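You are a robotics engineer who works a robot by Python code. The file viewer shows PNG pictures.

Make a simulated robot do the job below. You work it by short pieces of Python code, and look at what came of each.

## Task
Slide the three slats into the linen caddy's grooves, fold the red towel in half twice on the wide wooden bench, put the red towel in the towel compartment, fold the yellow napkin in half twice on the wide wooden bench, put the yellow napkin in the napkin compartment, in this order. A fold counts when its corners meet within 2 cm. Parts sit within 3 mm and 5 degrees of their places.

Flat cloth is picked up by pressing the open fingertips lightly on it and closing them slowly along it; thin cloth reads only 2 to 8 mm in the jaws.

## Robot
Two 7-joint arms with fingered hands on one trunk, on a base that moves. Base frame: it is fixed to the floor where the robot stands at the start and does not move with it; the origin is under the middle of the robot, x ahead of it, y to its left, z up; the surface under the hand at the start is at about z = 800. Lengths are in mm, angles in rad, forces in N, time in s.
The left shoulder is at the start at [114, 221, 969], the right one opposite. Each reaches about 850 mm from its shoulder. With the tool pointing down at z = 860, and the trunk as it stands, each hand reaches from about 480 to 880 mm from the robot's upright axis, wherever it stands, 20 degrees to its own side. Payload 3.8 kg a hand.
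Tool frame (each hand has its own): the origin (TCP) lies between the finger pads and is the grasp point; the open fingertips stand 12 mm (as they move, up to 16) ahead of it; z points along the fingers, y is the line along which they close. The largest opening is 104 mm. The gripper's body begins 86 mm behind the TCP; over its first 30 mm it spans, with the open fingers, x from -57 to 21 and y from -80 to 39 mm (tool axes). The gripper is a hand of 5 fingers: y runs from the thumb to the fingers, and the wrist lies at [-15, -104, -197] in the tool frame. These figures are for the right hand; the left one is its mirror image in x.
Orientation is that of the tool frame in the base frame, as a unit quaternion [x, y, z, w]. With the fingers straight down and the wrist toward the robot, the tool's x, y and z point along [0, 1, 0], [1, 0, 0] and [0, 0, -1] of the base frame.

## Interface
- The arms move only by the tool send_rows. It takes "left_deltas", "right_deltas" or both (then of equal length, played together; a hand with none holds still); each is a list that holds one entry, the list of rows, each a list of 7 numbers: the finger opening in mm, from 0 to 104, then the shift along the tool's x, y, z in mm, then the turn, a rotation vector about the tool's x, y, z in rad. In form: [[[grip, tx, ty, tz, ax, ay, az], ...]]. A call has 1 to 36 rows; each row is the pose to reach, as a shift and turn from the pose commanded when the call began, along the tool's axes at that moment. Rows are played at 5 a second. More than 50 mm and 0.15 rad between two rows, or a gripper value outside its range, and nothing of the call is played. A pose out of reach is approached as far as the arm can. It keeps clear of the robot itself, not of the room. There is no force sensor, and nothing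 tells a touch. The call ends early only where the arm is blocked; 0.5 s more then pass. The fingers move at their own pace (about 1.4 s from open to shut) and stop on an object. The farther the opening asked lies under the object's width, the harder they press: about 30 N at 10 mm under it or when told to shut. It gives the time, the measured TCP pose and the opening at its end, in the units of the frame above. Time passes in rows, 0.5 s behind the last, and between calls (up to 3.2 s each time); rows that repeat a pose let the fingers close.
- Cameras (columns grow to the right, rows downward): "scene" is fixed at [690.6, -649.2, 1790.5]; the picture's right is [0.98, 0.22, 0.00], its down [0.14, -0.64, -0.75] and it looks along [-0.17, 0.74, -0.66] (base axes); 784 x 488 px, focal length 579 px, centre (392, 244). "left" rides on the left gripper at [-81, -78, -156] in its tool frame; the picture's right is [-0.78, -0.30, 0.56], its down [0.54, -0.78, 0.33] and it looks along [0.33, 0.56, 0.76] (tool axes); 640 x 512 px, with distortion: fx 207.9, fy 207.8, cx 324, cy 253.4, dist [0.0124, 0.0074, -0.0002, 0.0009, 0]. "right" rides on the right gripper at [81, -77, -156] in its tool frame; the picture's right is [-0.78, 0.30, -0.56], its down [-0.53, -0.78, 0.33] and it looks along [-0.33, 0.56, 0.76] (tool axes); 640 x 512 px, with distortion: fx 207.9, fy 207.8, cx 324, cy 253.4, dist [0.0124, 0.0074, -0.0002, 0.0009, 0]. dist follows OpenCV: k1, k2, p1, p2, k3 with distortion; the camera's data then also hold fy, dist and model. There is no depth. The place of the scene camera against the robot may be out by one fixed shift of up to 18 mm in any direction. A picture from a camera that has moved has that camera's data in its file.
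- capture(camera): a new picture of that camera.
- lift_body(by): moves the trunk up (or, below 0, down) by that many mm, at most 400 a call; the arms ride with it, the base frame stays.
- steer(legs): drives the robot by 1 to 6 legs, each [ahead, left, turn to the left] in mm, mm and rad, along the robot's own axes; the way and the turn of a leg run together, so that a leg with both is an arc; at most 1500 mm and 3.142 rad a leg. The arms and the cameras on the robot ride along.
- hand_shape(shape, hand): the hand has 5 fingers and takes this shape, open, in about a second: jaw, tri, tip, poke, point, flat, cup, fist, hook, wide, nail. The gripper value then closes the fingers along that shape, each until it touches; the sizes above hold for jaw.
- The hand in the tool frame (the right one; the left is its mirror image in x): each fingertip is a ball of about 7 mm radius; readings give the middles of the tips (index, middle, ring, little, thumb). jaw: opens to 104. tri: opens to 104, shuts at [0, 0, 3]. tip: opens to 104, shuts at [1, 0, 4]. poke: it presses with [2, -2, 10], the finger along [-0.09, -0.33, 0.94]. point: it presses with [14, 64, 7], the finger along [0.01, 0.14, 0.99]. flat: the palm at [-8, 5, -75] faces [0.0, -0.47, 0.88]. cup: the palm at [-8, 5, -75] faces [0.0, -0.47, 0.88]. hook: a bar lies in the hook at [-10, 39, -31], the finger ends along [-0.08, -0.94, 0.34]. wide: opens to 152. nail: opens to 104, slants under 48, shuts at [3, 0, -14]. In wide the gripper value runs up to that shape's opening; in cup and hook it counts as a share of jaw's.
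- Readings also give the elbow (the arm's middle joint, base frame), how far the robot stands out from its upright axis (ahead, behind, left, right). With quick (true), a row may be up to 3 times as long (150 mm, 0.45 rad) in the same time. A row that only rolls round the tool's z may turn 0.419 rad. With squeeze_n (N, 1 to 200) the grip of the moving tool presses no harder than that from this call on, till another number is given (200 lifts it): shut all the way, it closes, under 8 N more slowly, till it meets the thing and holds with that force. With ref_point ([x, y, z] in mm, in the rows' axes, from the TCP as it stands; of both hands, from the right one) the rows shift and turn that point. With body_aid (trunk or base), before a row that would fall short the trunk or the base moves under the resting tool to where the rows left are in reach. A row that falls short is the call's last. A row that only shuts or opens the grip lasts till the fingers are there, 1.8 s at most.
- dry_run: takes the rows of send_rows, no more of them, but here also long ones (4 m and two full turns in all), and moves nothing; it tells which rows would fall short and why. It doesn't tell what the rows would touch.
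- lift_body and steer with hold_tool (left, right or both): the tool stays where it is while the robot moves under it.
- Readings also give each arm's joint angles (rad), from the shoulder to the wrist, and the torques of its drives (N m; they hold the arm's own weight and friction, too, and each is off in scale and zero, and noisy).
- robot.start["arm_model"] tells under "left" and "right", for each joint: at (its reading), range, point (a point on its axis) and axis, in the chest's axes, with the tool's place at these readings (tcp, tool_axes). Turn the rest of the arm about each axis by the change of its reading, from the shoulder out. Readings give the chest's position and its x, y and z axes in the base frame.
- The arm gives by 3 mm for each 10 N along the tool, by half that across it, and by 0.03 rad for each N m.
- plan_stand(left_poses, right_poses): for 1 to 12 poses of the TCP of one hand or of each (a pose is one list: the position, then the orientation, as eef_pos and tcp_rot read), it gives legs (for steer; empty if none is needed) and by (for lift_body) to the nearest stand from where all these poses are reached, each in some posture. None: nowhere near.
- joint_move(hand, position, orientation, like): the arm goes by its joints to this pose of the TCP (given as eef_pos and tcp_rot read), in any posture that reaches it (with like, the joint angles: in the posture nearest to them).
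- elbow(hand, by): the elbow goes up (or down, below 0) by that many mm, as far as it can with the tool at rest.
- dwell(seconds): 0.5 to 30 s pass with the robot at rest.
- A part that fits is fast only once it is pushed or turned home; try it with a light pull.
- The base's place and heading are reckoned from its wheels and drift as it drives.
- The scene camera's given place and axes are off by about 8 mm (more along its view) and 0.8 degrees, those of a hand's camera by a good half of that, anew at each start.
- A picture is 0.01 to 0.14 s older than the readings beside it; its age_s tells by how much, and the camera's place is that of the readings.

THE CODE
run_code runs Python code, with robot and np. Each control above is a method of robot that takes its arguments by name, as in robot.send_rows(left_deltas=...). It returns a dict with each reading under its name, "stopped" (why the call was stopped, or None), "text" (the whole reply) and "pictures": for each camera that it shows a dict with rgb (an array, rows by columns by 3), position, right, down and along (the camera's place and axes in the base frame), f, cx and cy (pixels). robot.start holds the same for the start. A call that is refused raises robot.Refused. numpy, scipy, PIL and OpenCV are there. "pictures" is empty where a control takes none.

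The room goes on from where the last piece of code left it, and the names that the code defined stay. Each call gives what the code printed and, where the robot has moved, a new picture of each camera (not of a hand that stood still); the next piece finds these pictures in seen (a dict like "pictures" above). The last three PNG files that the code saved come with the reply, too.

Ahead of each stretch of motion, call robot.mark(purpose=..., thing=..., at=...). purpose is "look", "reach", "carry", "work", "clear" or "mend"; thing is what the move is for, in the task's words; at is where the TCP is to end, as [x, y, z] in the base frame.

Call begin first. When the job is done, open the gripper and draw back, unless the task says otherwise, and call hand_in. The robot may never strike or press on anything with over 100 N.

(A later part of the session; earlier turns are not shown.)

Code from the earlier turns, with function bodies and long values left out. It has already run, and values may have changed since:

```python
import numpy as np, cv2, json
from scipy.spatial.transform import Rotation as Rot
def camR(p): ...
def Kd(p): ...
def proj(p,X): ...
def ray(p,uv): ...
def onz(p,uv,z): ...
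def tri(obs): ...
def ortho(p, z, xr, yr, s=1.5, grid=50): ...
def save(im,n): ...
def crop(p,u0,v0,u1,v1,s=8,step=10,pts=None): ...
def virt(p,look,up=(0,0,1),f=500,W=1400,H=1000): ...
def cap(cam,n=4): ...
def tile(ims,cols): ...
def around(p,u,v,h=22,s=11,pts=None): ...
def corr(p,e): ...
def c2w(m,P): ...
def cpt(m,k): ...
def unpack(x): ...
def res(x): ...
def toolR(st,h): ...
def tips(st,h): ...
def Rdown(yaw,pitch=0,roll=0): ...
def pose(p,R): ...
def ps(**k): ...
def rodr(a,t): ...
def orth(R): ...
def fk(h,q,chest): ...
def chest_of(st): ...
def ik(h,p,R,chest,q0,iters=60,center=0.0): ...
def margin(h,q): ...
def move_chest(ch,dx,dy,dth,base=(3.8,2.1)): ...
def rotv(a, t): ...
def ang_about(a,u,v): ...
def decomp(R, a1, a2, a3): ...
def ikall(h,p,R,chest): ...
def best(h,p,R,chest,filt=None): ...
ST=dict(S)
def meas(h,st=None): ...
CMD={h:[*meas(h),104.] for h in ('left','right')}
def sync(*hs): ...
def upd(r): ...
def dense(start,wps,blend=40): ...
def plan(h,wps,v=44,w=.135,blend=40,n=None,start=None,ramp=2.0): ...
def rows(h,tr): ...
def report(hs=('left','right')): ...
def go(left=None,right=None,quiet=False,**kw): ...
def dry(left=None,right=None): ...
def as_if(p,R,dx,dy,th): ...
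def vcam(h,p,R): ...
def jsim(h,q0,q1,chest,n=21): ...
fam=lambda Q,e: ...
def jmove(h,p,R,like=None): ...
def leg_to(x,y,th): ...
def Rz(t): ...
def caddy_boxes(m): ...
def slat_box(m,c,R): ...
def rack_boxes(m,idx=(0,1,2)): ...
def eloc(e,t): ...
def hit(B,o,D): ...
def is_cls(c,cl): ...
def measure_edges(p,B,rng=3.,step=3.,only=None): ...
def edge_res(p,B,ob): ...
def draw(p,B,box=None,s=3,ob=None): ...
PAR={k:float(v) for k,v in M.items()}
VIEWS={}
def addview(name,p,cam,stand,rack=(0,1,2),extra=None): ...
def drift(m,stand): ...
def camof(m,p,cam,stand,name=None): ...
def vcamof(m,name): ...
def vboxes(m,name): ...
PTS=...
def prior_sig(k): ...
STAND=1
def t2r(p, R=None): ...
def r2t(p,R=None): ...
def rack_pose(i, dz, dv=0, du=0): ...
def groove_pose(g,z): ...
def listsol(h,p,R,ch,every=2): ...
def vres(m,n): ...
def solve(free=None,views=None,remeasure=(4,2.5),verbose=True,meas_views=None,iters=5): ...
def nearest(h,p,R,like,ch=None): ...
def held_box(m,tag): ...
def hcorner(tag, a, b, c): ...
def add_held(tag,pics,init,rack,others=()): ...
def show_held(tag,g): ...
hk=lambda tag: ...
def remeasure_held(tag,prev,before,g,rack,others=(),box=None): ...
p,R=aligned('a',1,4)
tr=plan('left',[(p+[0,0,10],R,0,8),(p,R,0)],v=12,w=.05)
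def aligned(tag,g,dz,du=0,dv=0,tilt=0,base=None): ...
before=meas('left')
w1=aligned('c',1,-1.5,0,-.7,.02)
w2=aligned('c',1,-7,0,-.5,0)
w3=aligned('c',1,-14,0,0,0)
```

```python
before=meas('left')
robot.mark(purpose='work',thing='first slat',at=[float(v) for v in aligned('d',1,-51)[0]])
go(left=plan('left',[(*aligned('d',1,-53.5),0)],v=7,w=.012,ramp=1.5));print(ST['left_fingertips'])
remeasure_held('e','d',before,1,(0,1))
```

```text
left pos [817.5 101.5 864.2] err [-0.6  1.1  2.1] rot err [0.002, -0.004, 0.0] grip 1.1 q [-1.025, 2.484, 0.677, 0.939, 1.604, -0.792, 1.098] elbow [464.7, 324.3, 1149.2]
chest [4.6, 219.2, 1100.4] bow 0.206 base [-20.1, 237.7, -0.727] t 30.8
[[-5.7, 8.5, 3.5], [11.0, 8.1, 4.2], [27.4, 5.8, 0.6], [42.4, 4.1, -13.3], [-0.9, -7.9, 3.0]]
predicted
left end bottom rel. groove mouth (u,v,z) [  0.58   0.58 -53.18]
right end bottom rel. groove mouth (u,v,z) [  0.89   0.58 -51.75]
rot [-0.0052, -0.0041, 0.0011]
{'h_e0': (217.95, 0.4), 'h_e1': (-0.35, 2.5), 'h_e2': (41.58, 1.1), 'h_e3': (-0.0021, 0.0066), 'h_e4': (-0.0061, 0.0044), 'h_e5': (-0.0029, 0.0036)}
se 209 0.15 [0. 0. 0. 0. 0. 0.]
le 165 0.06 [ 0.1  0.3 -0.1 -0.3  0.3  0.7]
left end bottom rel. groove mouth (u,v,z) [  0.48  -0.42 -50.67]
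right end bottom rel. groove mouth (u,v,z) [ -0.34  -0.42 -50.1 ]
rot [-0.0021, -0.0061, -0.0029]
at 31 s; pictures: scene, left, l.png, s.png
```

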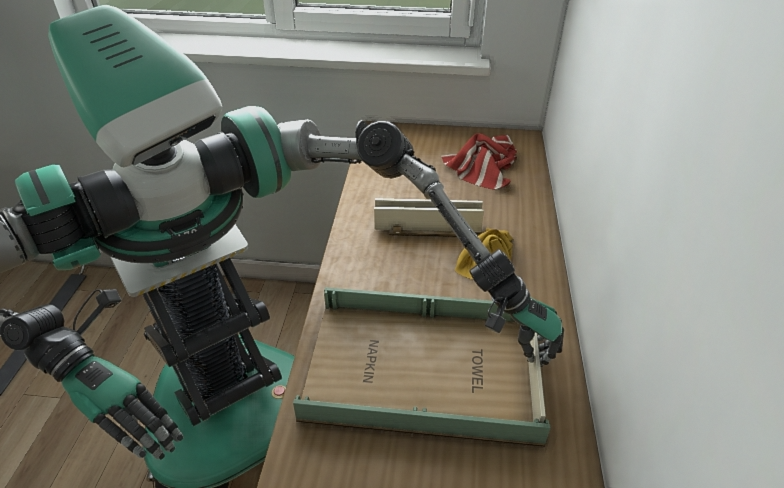

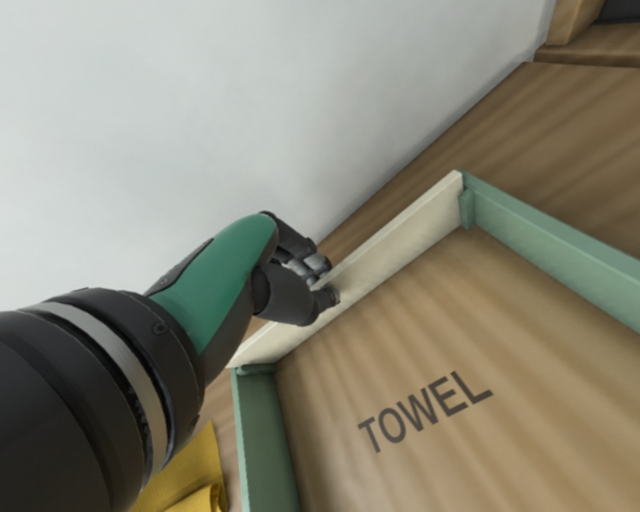

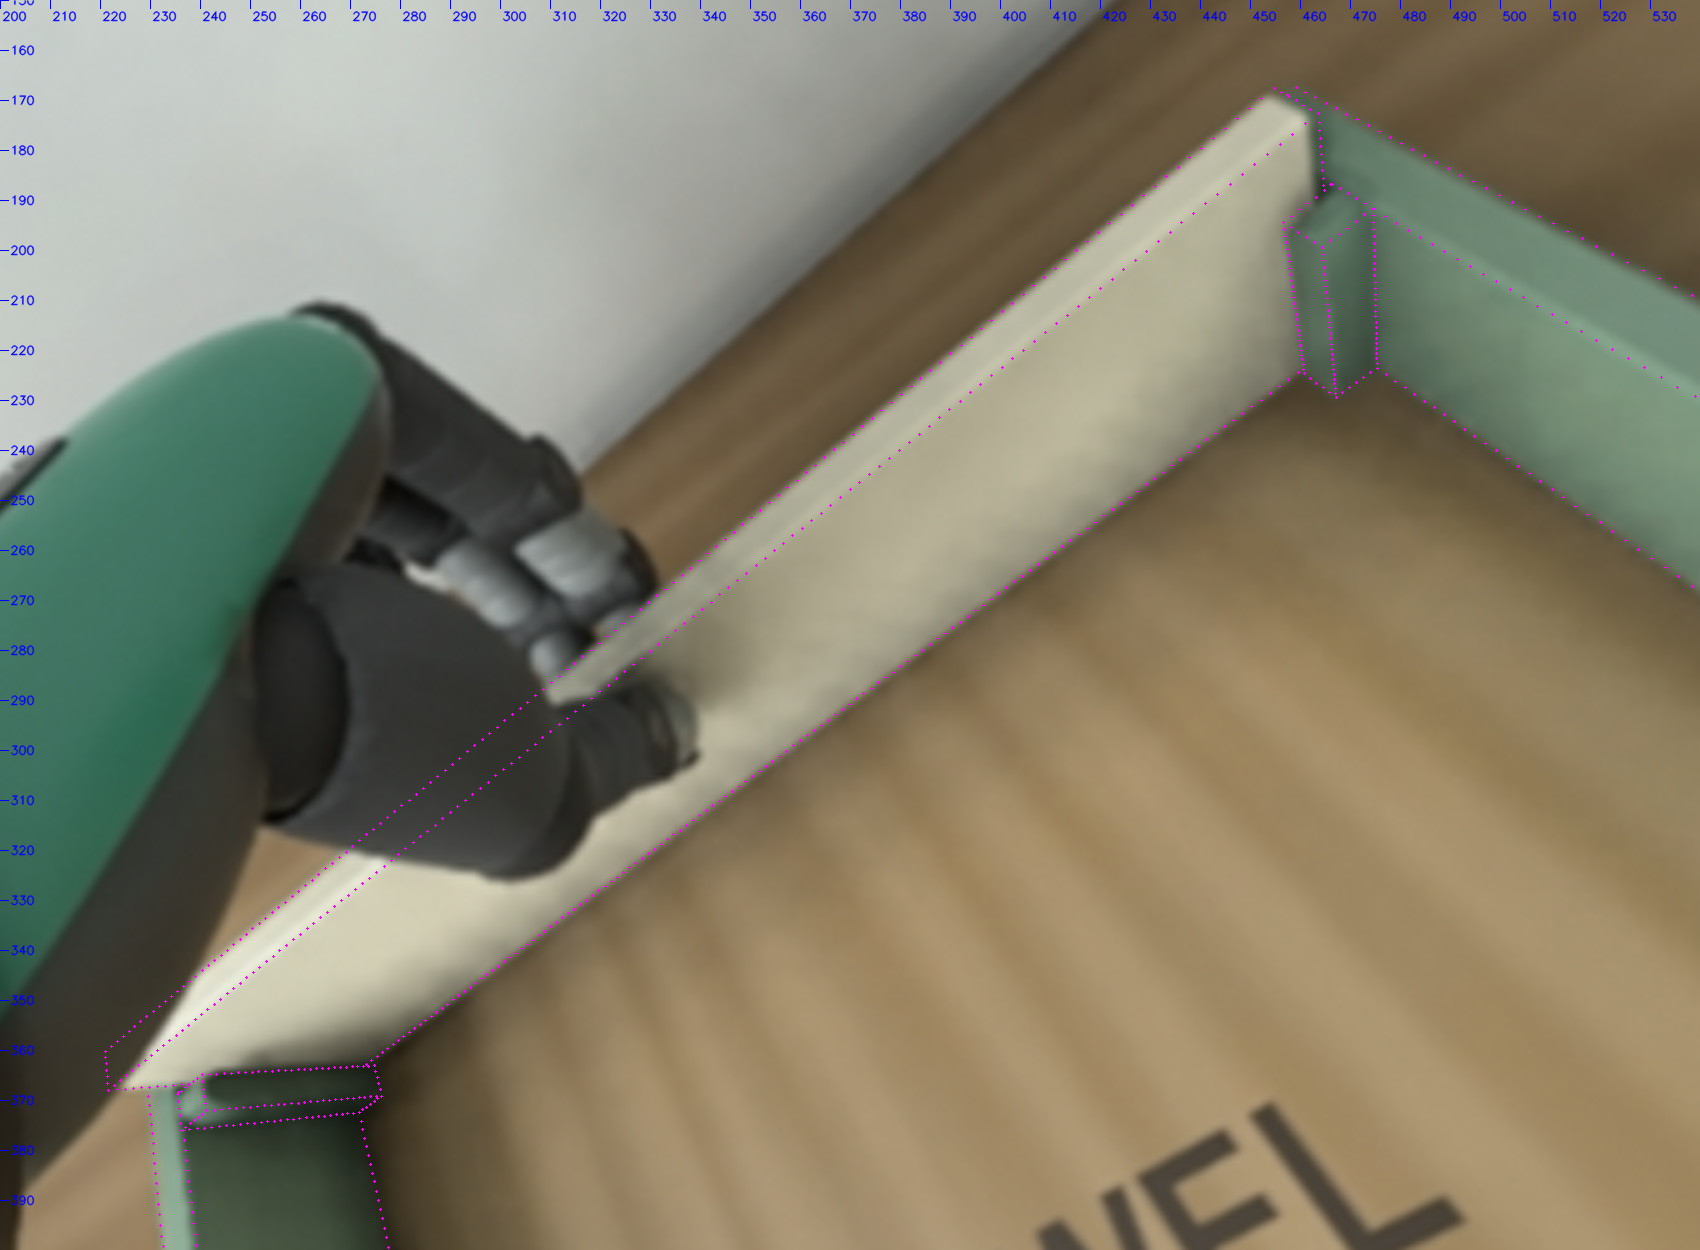

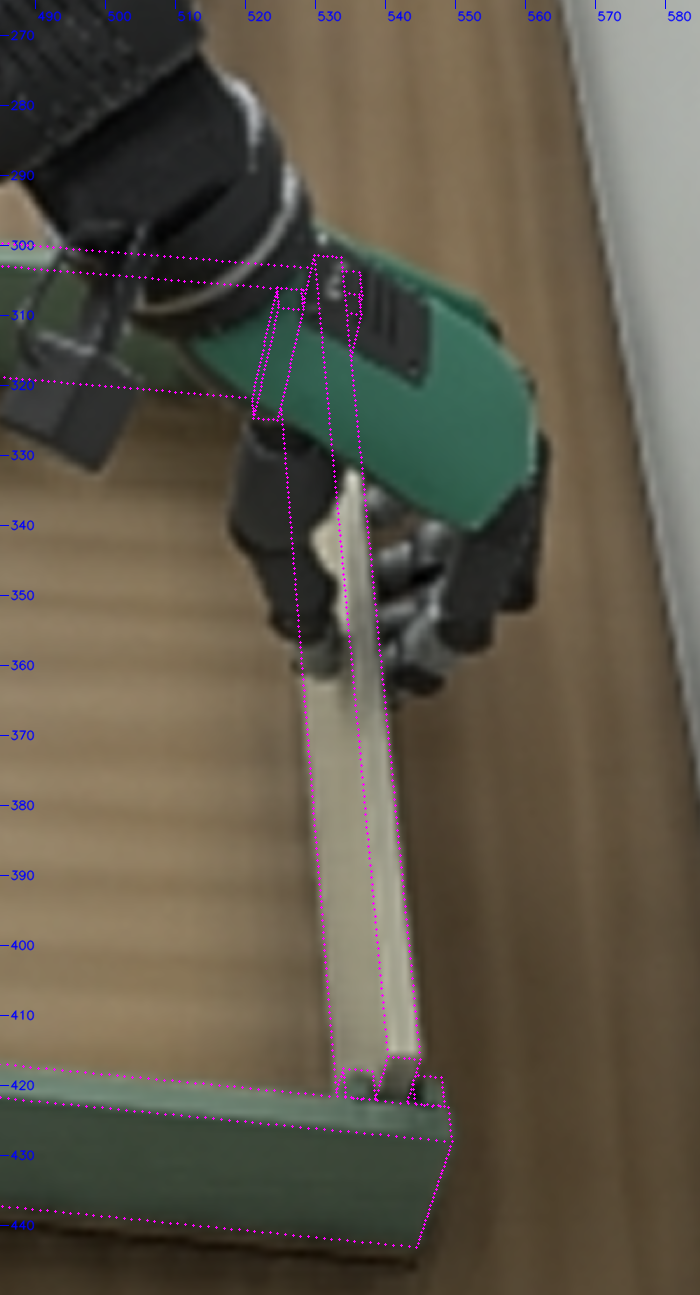

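```python
p,R=CMD['left'][:2];z0=meas('left')[0][2]
go(left=[(p-[0,0,2.5],R,0),(p-[0,0,5],R,0)]);k1=cap('left',3);print(ST['left_joint torques'])
go(left=[(p,R,0),(p+[0,0,3.5],R,0),(p+[0,0,6],R,0)]);k2=cap('left',3);print(ST['left_joint torques'])
save(tile([crop(k,430,155,500,245,7,10) for k in (VIEWS['le']['p'],k1,k2)]+[crop(k,215,335,285,400,7,10) for k in (VIEWS['le']['p'],k1,k2)],3),'l.png')
```

```text
left pos [817.5 101.5 863.9] err [-0.6  1.1  6.8] rot err [0.0, -0.006, 0.0] grip 1.1 q [-1.028, 2.484, 0.677, 0.937, 1.602, -0.789, 1.101] elbow [463.6, 322.2, 1153.0]
chest [2.7, 219.3, 1101.5] bow 0.205 base [-20.1, 237.7, -0.727] t 31.3
[12.37, 3.05, 2.92, -1.87, 0.08, -0.02, -0.04]
left pos [817.4 100.6 868.7] err [-0.7  0.2  0.6] rot err [0.0, -0.003, 0.003] grip 1.1 q [-1.014, 2.478, 0.679, 0.944, 1.606, -0.799, 1.094] elbow [461.0, 323.1, 1150.7]
chest [5.1, 219.1, 1099.5] bow 0.207 base [-20.1, 237.7, -0.727] t 32.3
[18.91, 2.85, 4.44, -4.44, -0.57, 0.24, -0.09]
at 32 s; pictures: scene, left, l.png
```

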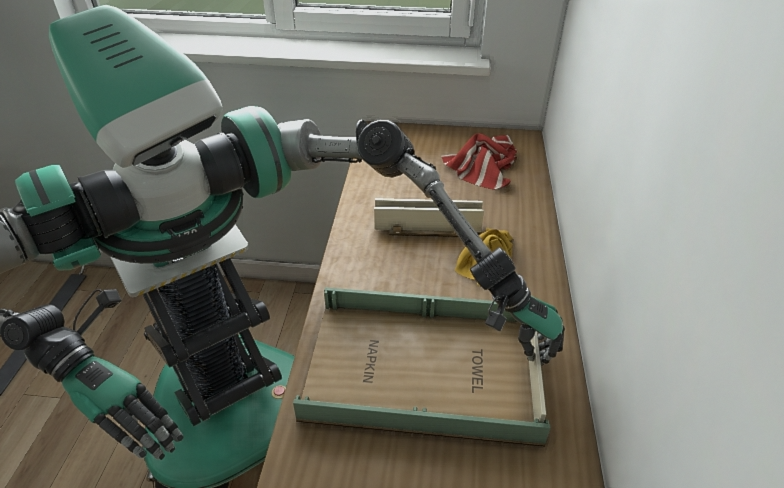

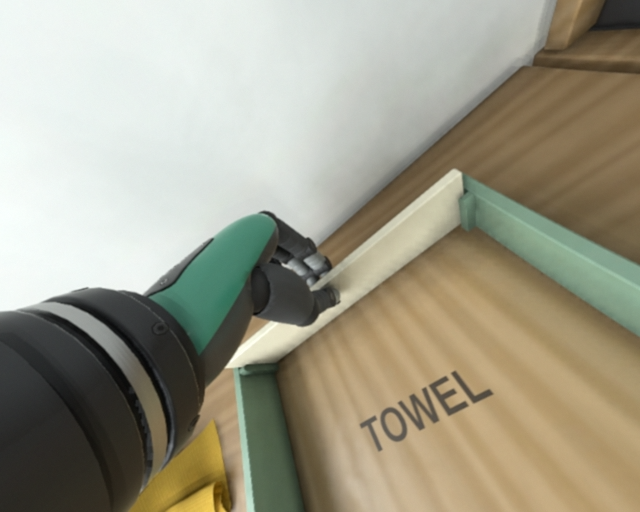

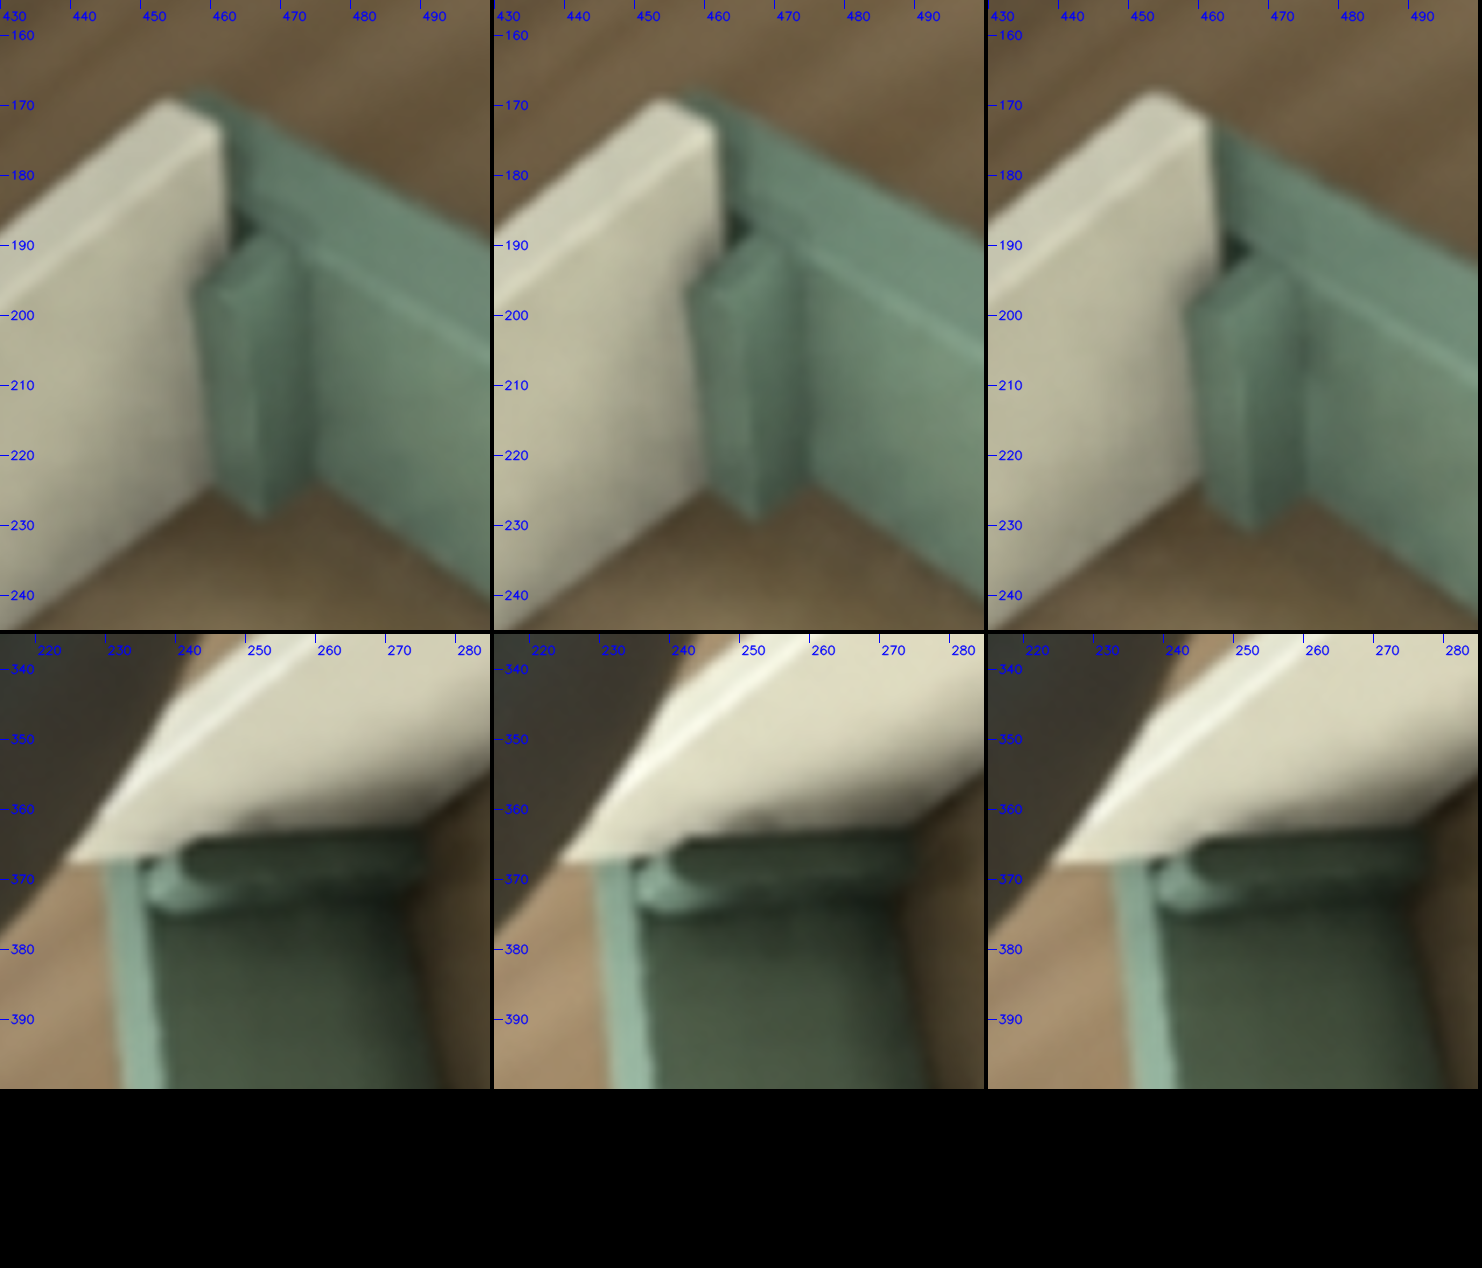

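```python
p,R=CMD['left'][:2]
seat=p-[0,0,6.5]
ret=[(seat+[0,0,55],R,18,25),(*rack_pose(1,60,0,2),18,30),(*rack_pose(1,18,0,2),18)]
tr=plan('left',ret,start=(seat,R,18))
r=dry(left=tr+plan('left',[(*rack_pose(1,-11,0,2),18)],start=tr[-1]))
go(left=[(p-[0,0,3.5],R,0),(seat,R,0),(seat,R,0),(seat+[0,0,1],R,18)],quiet=False)
```

```text
every row is in reach
left fingertips at the last pose, as now bent (base frame): [[533.0, 552.0, 862.0], [516.0, 549.0, 862.0], [499.0, 545.0, 866.0], [486.0, 541.0, 879.0], [529.0, 534.0, 863.0]]
left pos [819.4 101.1 863.5] err [1.3 0.7 0.9] rot err [0.003, -0.003, 0.003] grip 8.2 q [-1.025, 2.482, 0.677, 0.939, 1.604, -0.792, 1.098] elbow [464.6, 325.5, 1152.9]
chest [5.1, 219.2, 1099.5] bow 0.207 base [-20.1, 237.8, -0.727] t 33.7
at 34 s; pictures: scene, left
```

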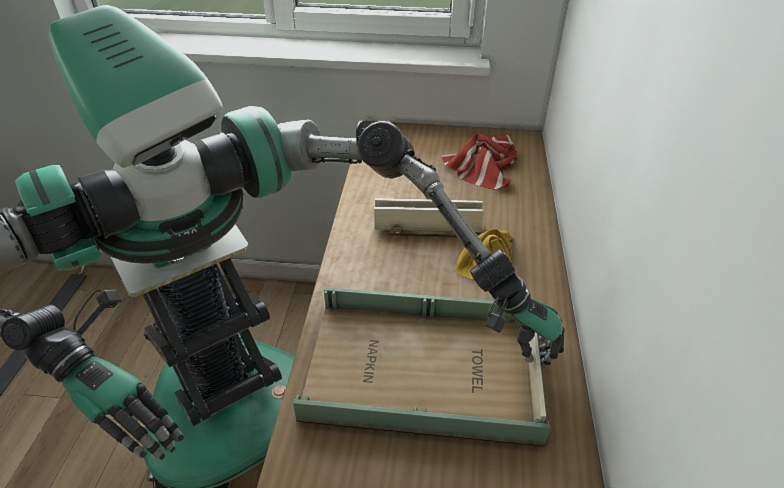

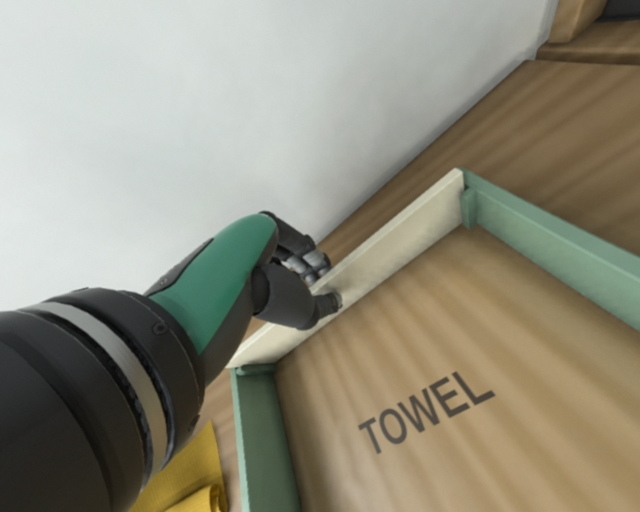

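```python
p,R=CMD['left'][:2]
robot.mark(purpose='reach',thing='second slat',at=[float(v) for v in rack_pose(1,-11,0,2)[0]])
go(left=plan('left',[(p+[0,0,60],R,20,25),(*rack_pose(1,60,0,2),18,30),(*rack_pose(1,18,0,2),18)]));print(ST['left_fingertips'])
def check_rack(name,i,rack):
    addview(name,cap('left',3),'left',STAND,rack)
    solve(free=['v_%s%d'%(name,k) for k in range(6)]+['su%d'%i,'sv%d'%i],views=[name],remeasure=(4,2.5))
    p,R=r2t(*meas('left'));b=rack_boxes(PAR,(i,))[0];print('TCP in slat frame',b[1].T@(p-b[0]),Rot.from_matrix(R@Rdown(PAR['ryaw']+np.pi/2).T).as_rotvec().round(4).tolist())
    save(draw(vcamof(PAR,name),vboxes(PAR,name),(200,150,600,450),4),'l.png')
check_rack('l6',1,(0,1))
```

```text
left pos [528.1 541.6 894.6] err [ 0.3 -0.4 -0.2] rot err [-0.002, -0.004, 0.002] grip 17.1 q [0.766, 2.299, -1.0, 2.131, 1.532, -1.518, 2.468] elbow [279.5, 589.3, 1247.7]
chest [4.8, 217.7, 1099.6] bow 0.207 base [-20.1, 237.7, -0.727] t 38.2
[[-6.0, 16.3, 4.3], [11.4, 16.0, 4.4], [28.1, 16.6, -0.1], [42.4, 19.8, -12.6], [-0.1, -17.5, 2.4]]
{}
l6 79 1.72 [ 0.  -0.1 -0.   0.7  0.   0.7]
TCP in slat frame [ 2.57 -0.09 52.  ] [-0.0018, -0.0041, 0.0021]
at 38 s; pictures: scene, left, l.png
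```

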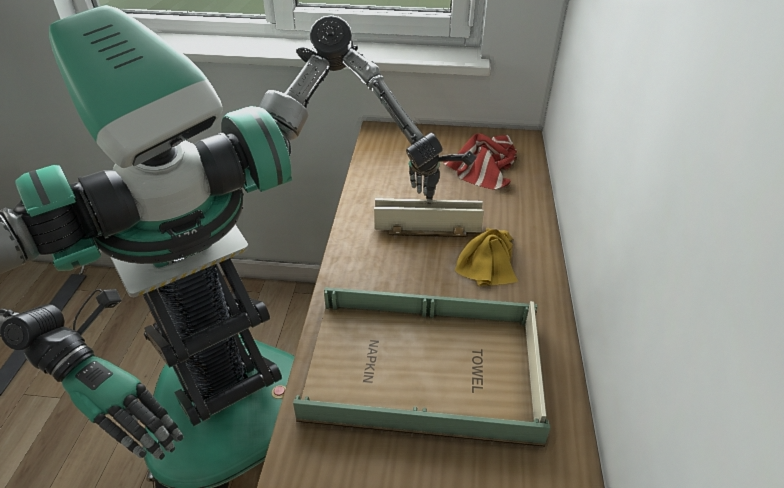

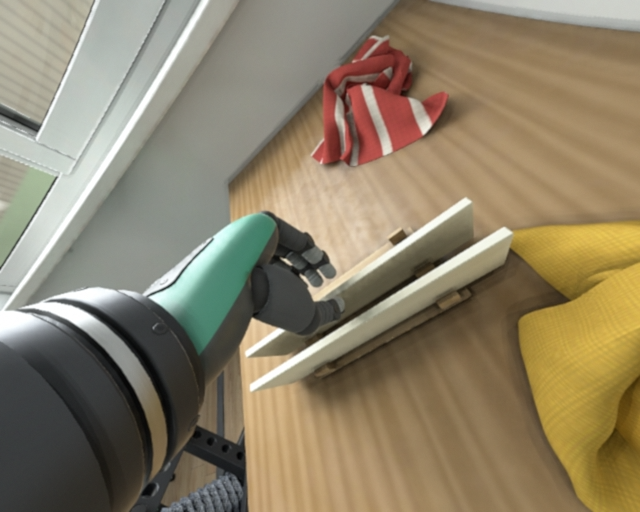

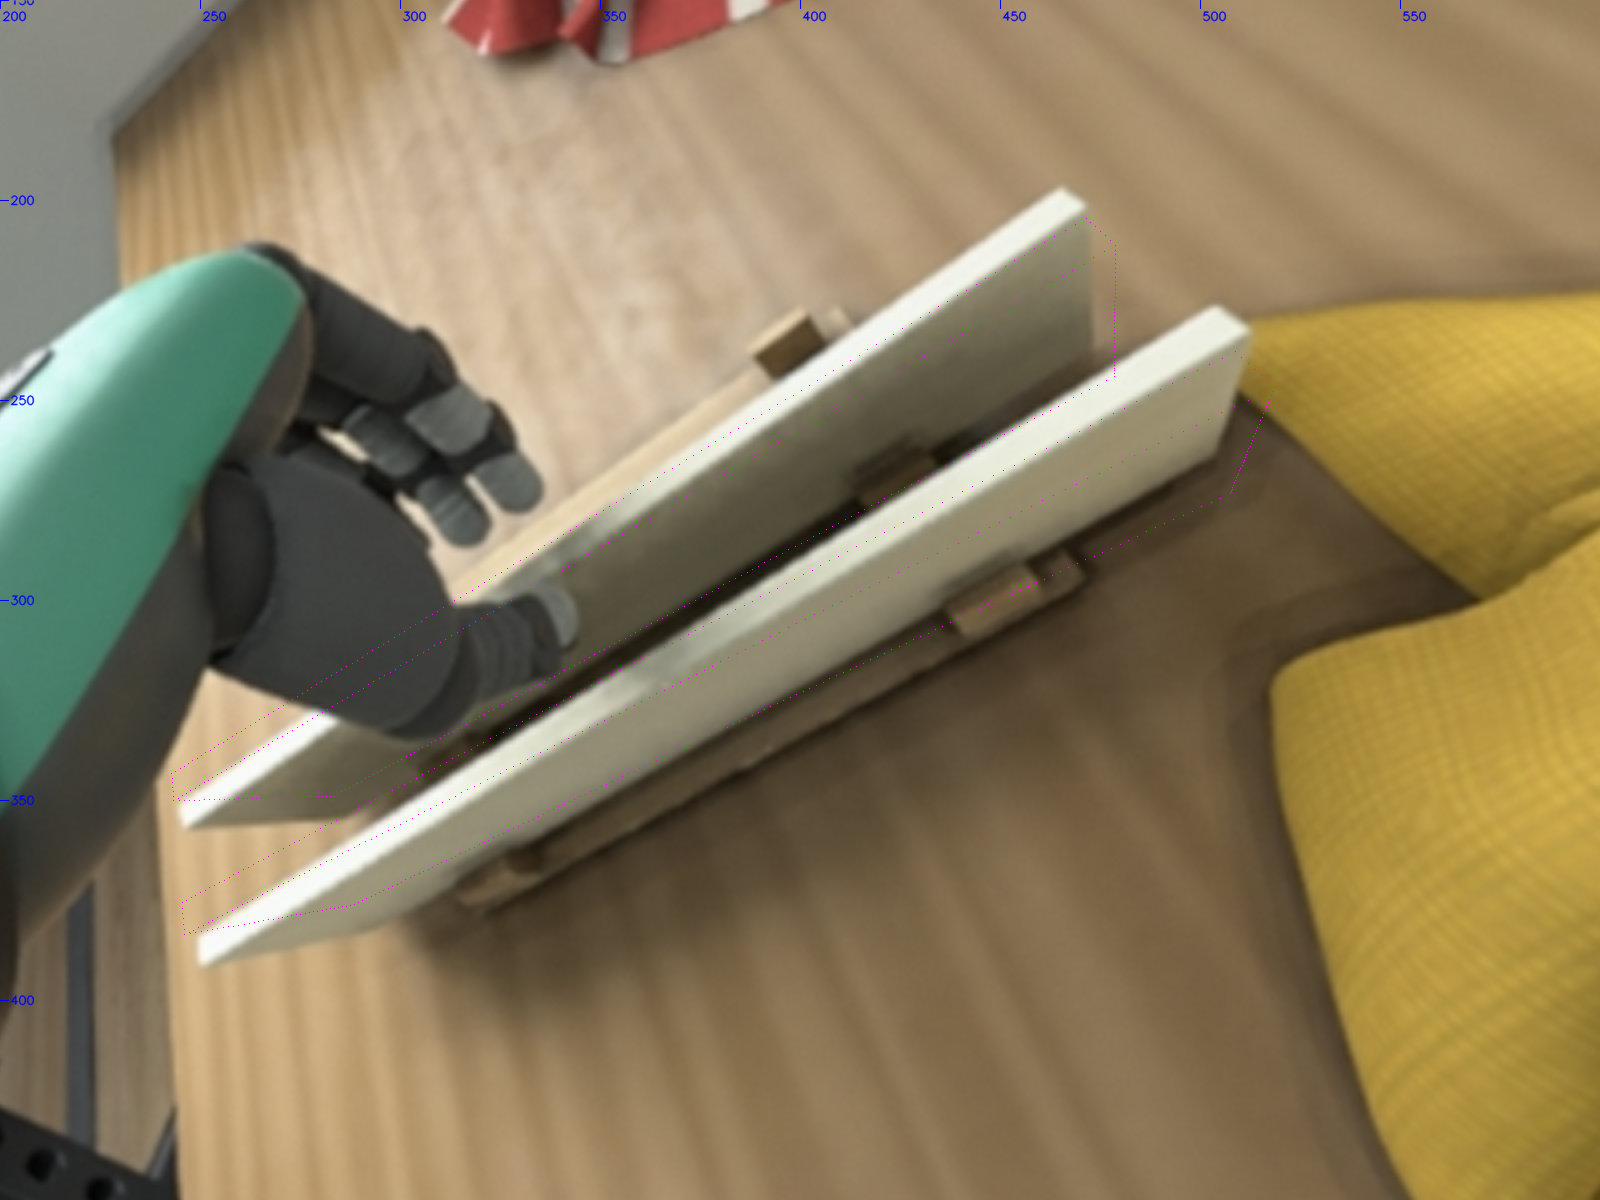

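```python
PAR_old=dict(PAR)
def rcorner(i,a,b,c):
    def f(m): B=rack_boxes(m,(i,))[0];return B[0]+B[1]@(B[2]*[a,b,c])
    return f
PTS['l6']=[(rcorner(1,1,1,1),(465.3,196.5)),(rcorner(1,1,-1,1),(472,201.5)),(rcorner(0,1,1,1),(504,226)),(rcorner(0,1,-1,1),(513,232)),(rcorner(1,-1,-1,1),(245.7,357.5)),(rcorner(0,-1,-1,1),(249.5,391.7))]
VIEWS['l6']['ob']=None;PAR['su1']=PAR['sv1']=0.
for k in range(6):PAR['v_l6%d'%k]=0.
solve(free=['rx','ry','ryaw'],views=['l6'],remeasure=(None,),verbose=False)
addview('s6',cap('scene',3),'scene',0,(0,1))
solve(free=['rx','ry','ryaw','su0','su1','sv0','sv1'],views=['l6','s6'],remeasure=(3,2.5))
p,R=r2t(*meas('left'));b=rack_boxes(PAR,(1,))[0];print('TCP in slat frame',b[1].T@(p-b[0]))
save(draw(vcamof(PAR,'l6'),vboxes(PAR,'l6'),(200,150,600,450),4),'l.png')
```

```text
{'rx': (526.62, 0.7), 'ry': (539.69, 0.4), 'ryaw': (0.1824, 0.0006)}
l6 196 0.15 [0. 0. 0. 0. 0. 0.]
s6 216 0.14 [0. 0. 0. 0. 0. 0.]
TCP in slat frame [ 1.01  0.27 52.  ]
at 38 s; pictures: l.png
```

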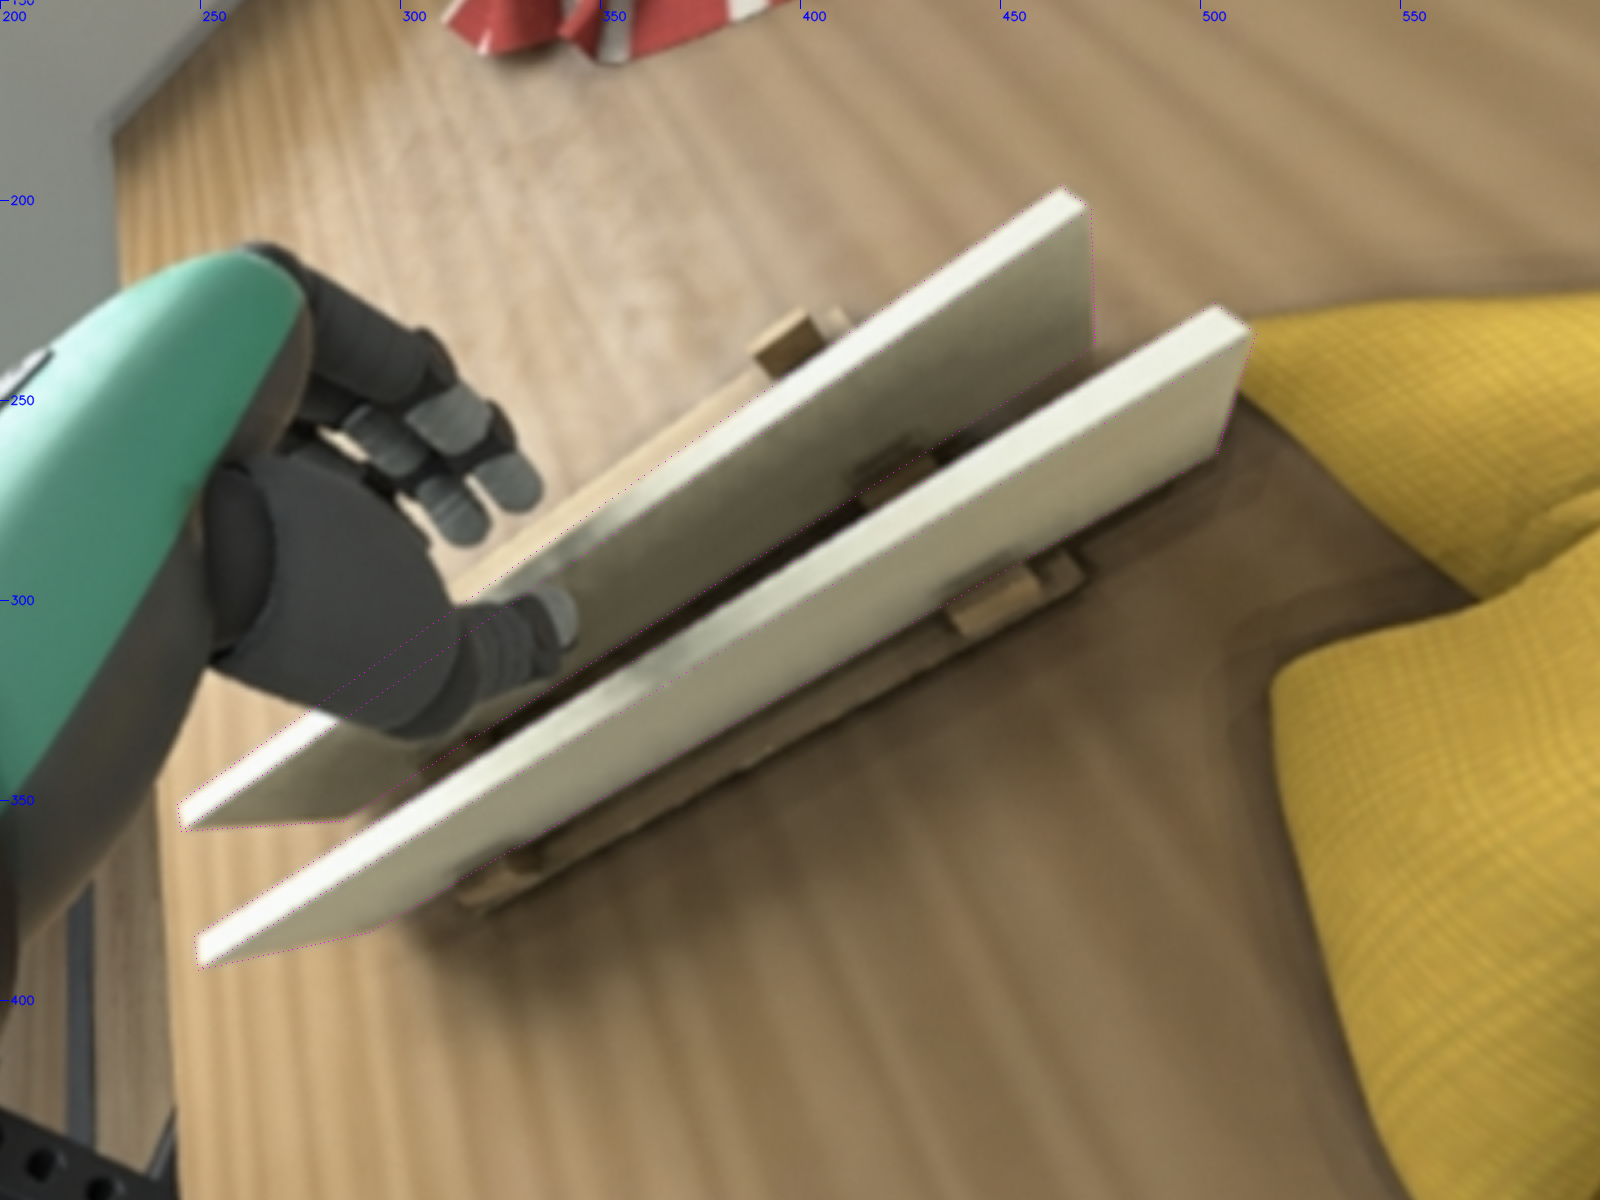

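```python
Rseat=ret[0][1];pseat=np.array([817.9,100.8,863.6])
def place_pose(g,dz):
    return pseat+(t2r(c2w(PAR,[g*PAR['g'],0,0]))-t2r(c2w(PAR,[PAR['g'],0,0])))+[0,0,dz+50.7],Rseat
def fetch_slat(i,g,name):
    p,R=rack_pose(i,-11,0,2);R=Rz(-.145)@R
    down=plan('left',[(p+[0,0,22],R,18,5),(p,R,18)],v=12,w=.07,ramp=1.5)
    lift=plan('left',[(p+[0,0,30],R,0)],v=12,ramp=1,start=(p,R,0))
    carry=plan('left',[(p+[0,0,100],R,0,15),(*place_pose(g,45),0,20),(*place_pose(g,10),0)],start=(p+[0,0,30],R,0),v=40,w=.12,ramp=1.5)
    r=dry(left=down+lift+carry+plan('left',[(*place_pose(g,-53),0)],start=carry[-1]))
    if 'every row' not in r['text']: return False
    go(left=down,quiet=True);go(left=[(p,R,0)]);print(ST['left_fingertips'])
    if not(.5<ST['left_grip_width']<8): return False
    robot.mark(purpose='carry',thing=name,at=[float(v) for v in place_pose(g,-50.7)[0]])
    go(left=lift+carry);print(ST['left_fingertips']);return True
def first_measure(tag,g,rack,others):
    pics={c:cap(c,4) for c in ('scene','left')}
    add_held(tag,pics,[g*PAR['g'],0,PAR['H']+10+PAR['sh']/2,0,0,0],rack,others)
    solve(free=hk(tag)+['v_l%s%d'%(tag,i) for i in range(6)],views=['s'+tag,'l'+tag],remeasure=(7,5,3,2.5),verbose=True);show_held(tag,g)
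    uv=proj(vcamof(PAR,'s'+tag),c2w(PAR,[g*PAR['g'],0,60]))
    save(draw(vcamof(PAR,'l'+tag),vboxes(PAR,'l'+tag),(200,150,540,400),5),'l.png')
    save(draw(vcamof(PAR,'s'+tag),vboxes(PAR,'s'+tag),(int(uv[0])-50,265,int(uv[0])+50,450),7),'s.png')
if fetch_slat(1,0,'second slat'): first_measure('f',0,(),('e',))
```

```text
every row is in reach
left fingertips at the last pose, as now bent (base frame): [[617.0, 69.0, 858.0], [618.0, 86.0, 857.0], [619.0, 103.0, 861.0], [621.0, 118.0, 873.0], [584.0, 75.0, 858.0]]
left pos [531.4 540.9 866.1] err [ 2.3 -0.6  0.3] rot err [-0.002, -0.004, 0.003] grip 0.0 q [0.745, 2.264, -1.052, 2.147, 1.449, -1.438, 2.468] elbow [285.9, 585.7, 1241.4]
chest [4.8, 217.7, 1099.6] bow 0.207 base [-20.1, 237.7, -0.727] t 40.7
[[-6.0, 7.7, 5.8], [10.8, 7.4, 3.6], [28.8, 4.0, 0.7], [42.8, 3.9, -12.3], [-0.8, -10.1, 2.7]]
at 41 s; pictures: scene, left
```

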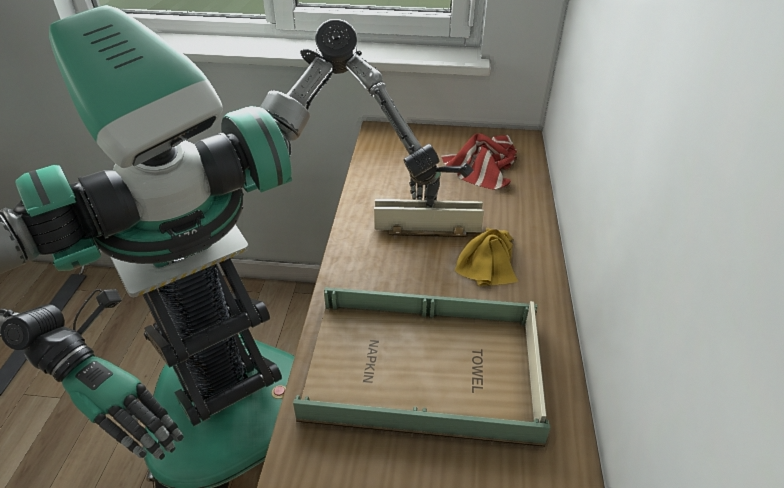

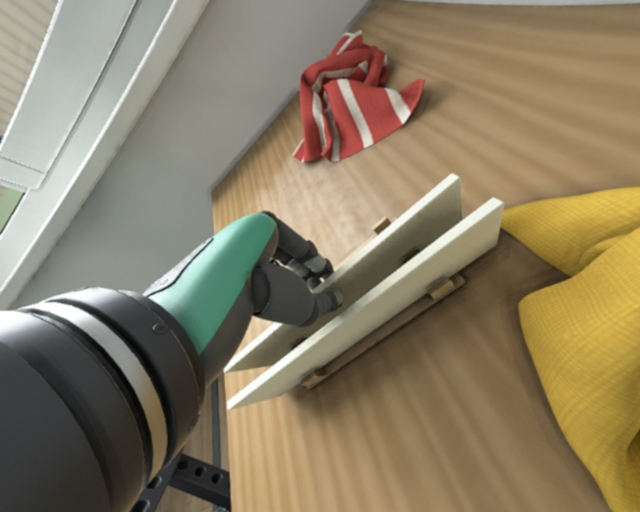

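```python
def carry_slat(g,name):
    p,R=CMD['left'][:2]
    lift=plan('left',[(p+[0,0,30],R,0)],v=12,ramp=1,start=(p,R,0))
    carry=plan('left',[(p+[0,0,100],R,0,15),(*place_pose(g,45),0,20),(*place_pose(g,10),0)],start=(p+[0,0,30],R,0),v=40,w=.12,ramp=1.5)
    robot.mark(purpose='carry',thing=name,at=[float(v) for v in place_pose(g,-50.7)[0]])
    go(left=lift+carry);print(ST['left_fingertips'])
carry_slat(0,'second slat');first_measure('f',0,(),('e',))
```

```text
left pos [601.6  76.4 924. ] err [ 0.3  1.2 -0.3] rot err [-0.003, 0.003, -0.003] grip 0.0 q [-0.515, 2.332, 0.614, 1.909, 1.304, -1.162, 1.74] elbow [435.5, 401.6, 1233.5]
chest [6.5, 218.8, 1098.5] bow 0.209 base [-20.1, 237.7, -0.727] t 45.6
[[-6.1, 9.2, 4.9], [9.7, 5.5, 2.5], [27.8, 1.8, -0.3], [42.8, 3.6, -11.9], [-2.3, -8.6, 3.1]]
{'h_f0': (-0.63, 0.2), 'h_f1': (3.91, 0.3), 'h_f2': (99.79, 0.3), 'h_f3': (0.0209, 0.0037), 'h_f4': (0.0244, 0.0026), 'h_f5': (0.0977, 0.0022)}
sf 247 0.16 [0. 0. 0. 0. 0. 0.]
lf 244 0.12 [ 0.4  0.7 -0.3 -1.7  1.7  2.8]
left end bottom rel. groove mouth (u,v,z) [-14.98   3.89  10.89]
right end bottom rel. groove mouth (u,v,z) [11.98  5.27  4.79]
rot [0.0209, 0.0244, 0.0977]
at 46 s; pictures: scene, left, l.png, s.png
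```

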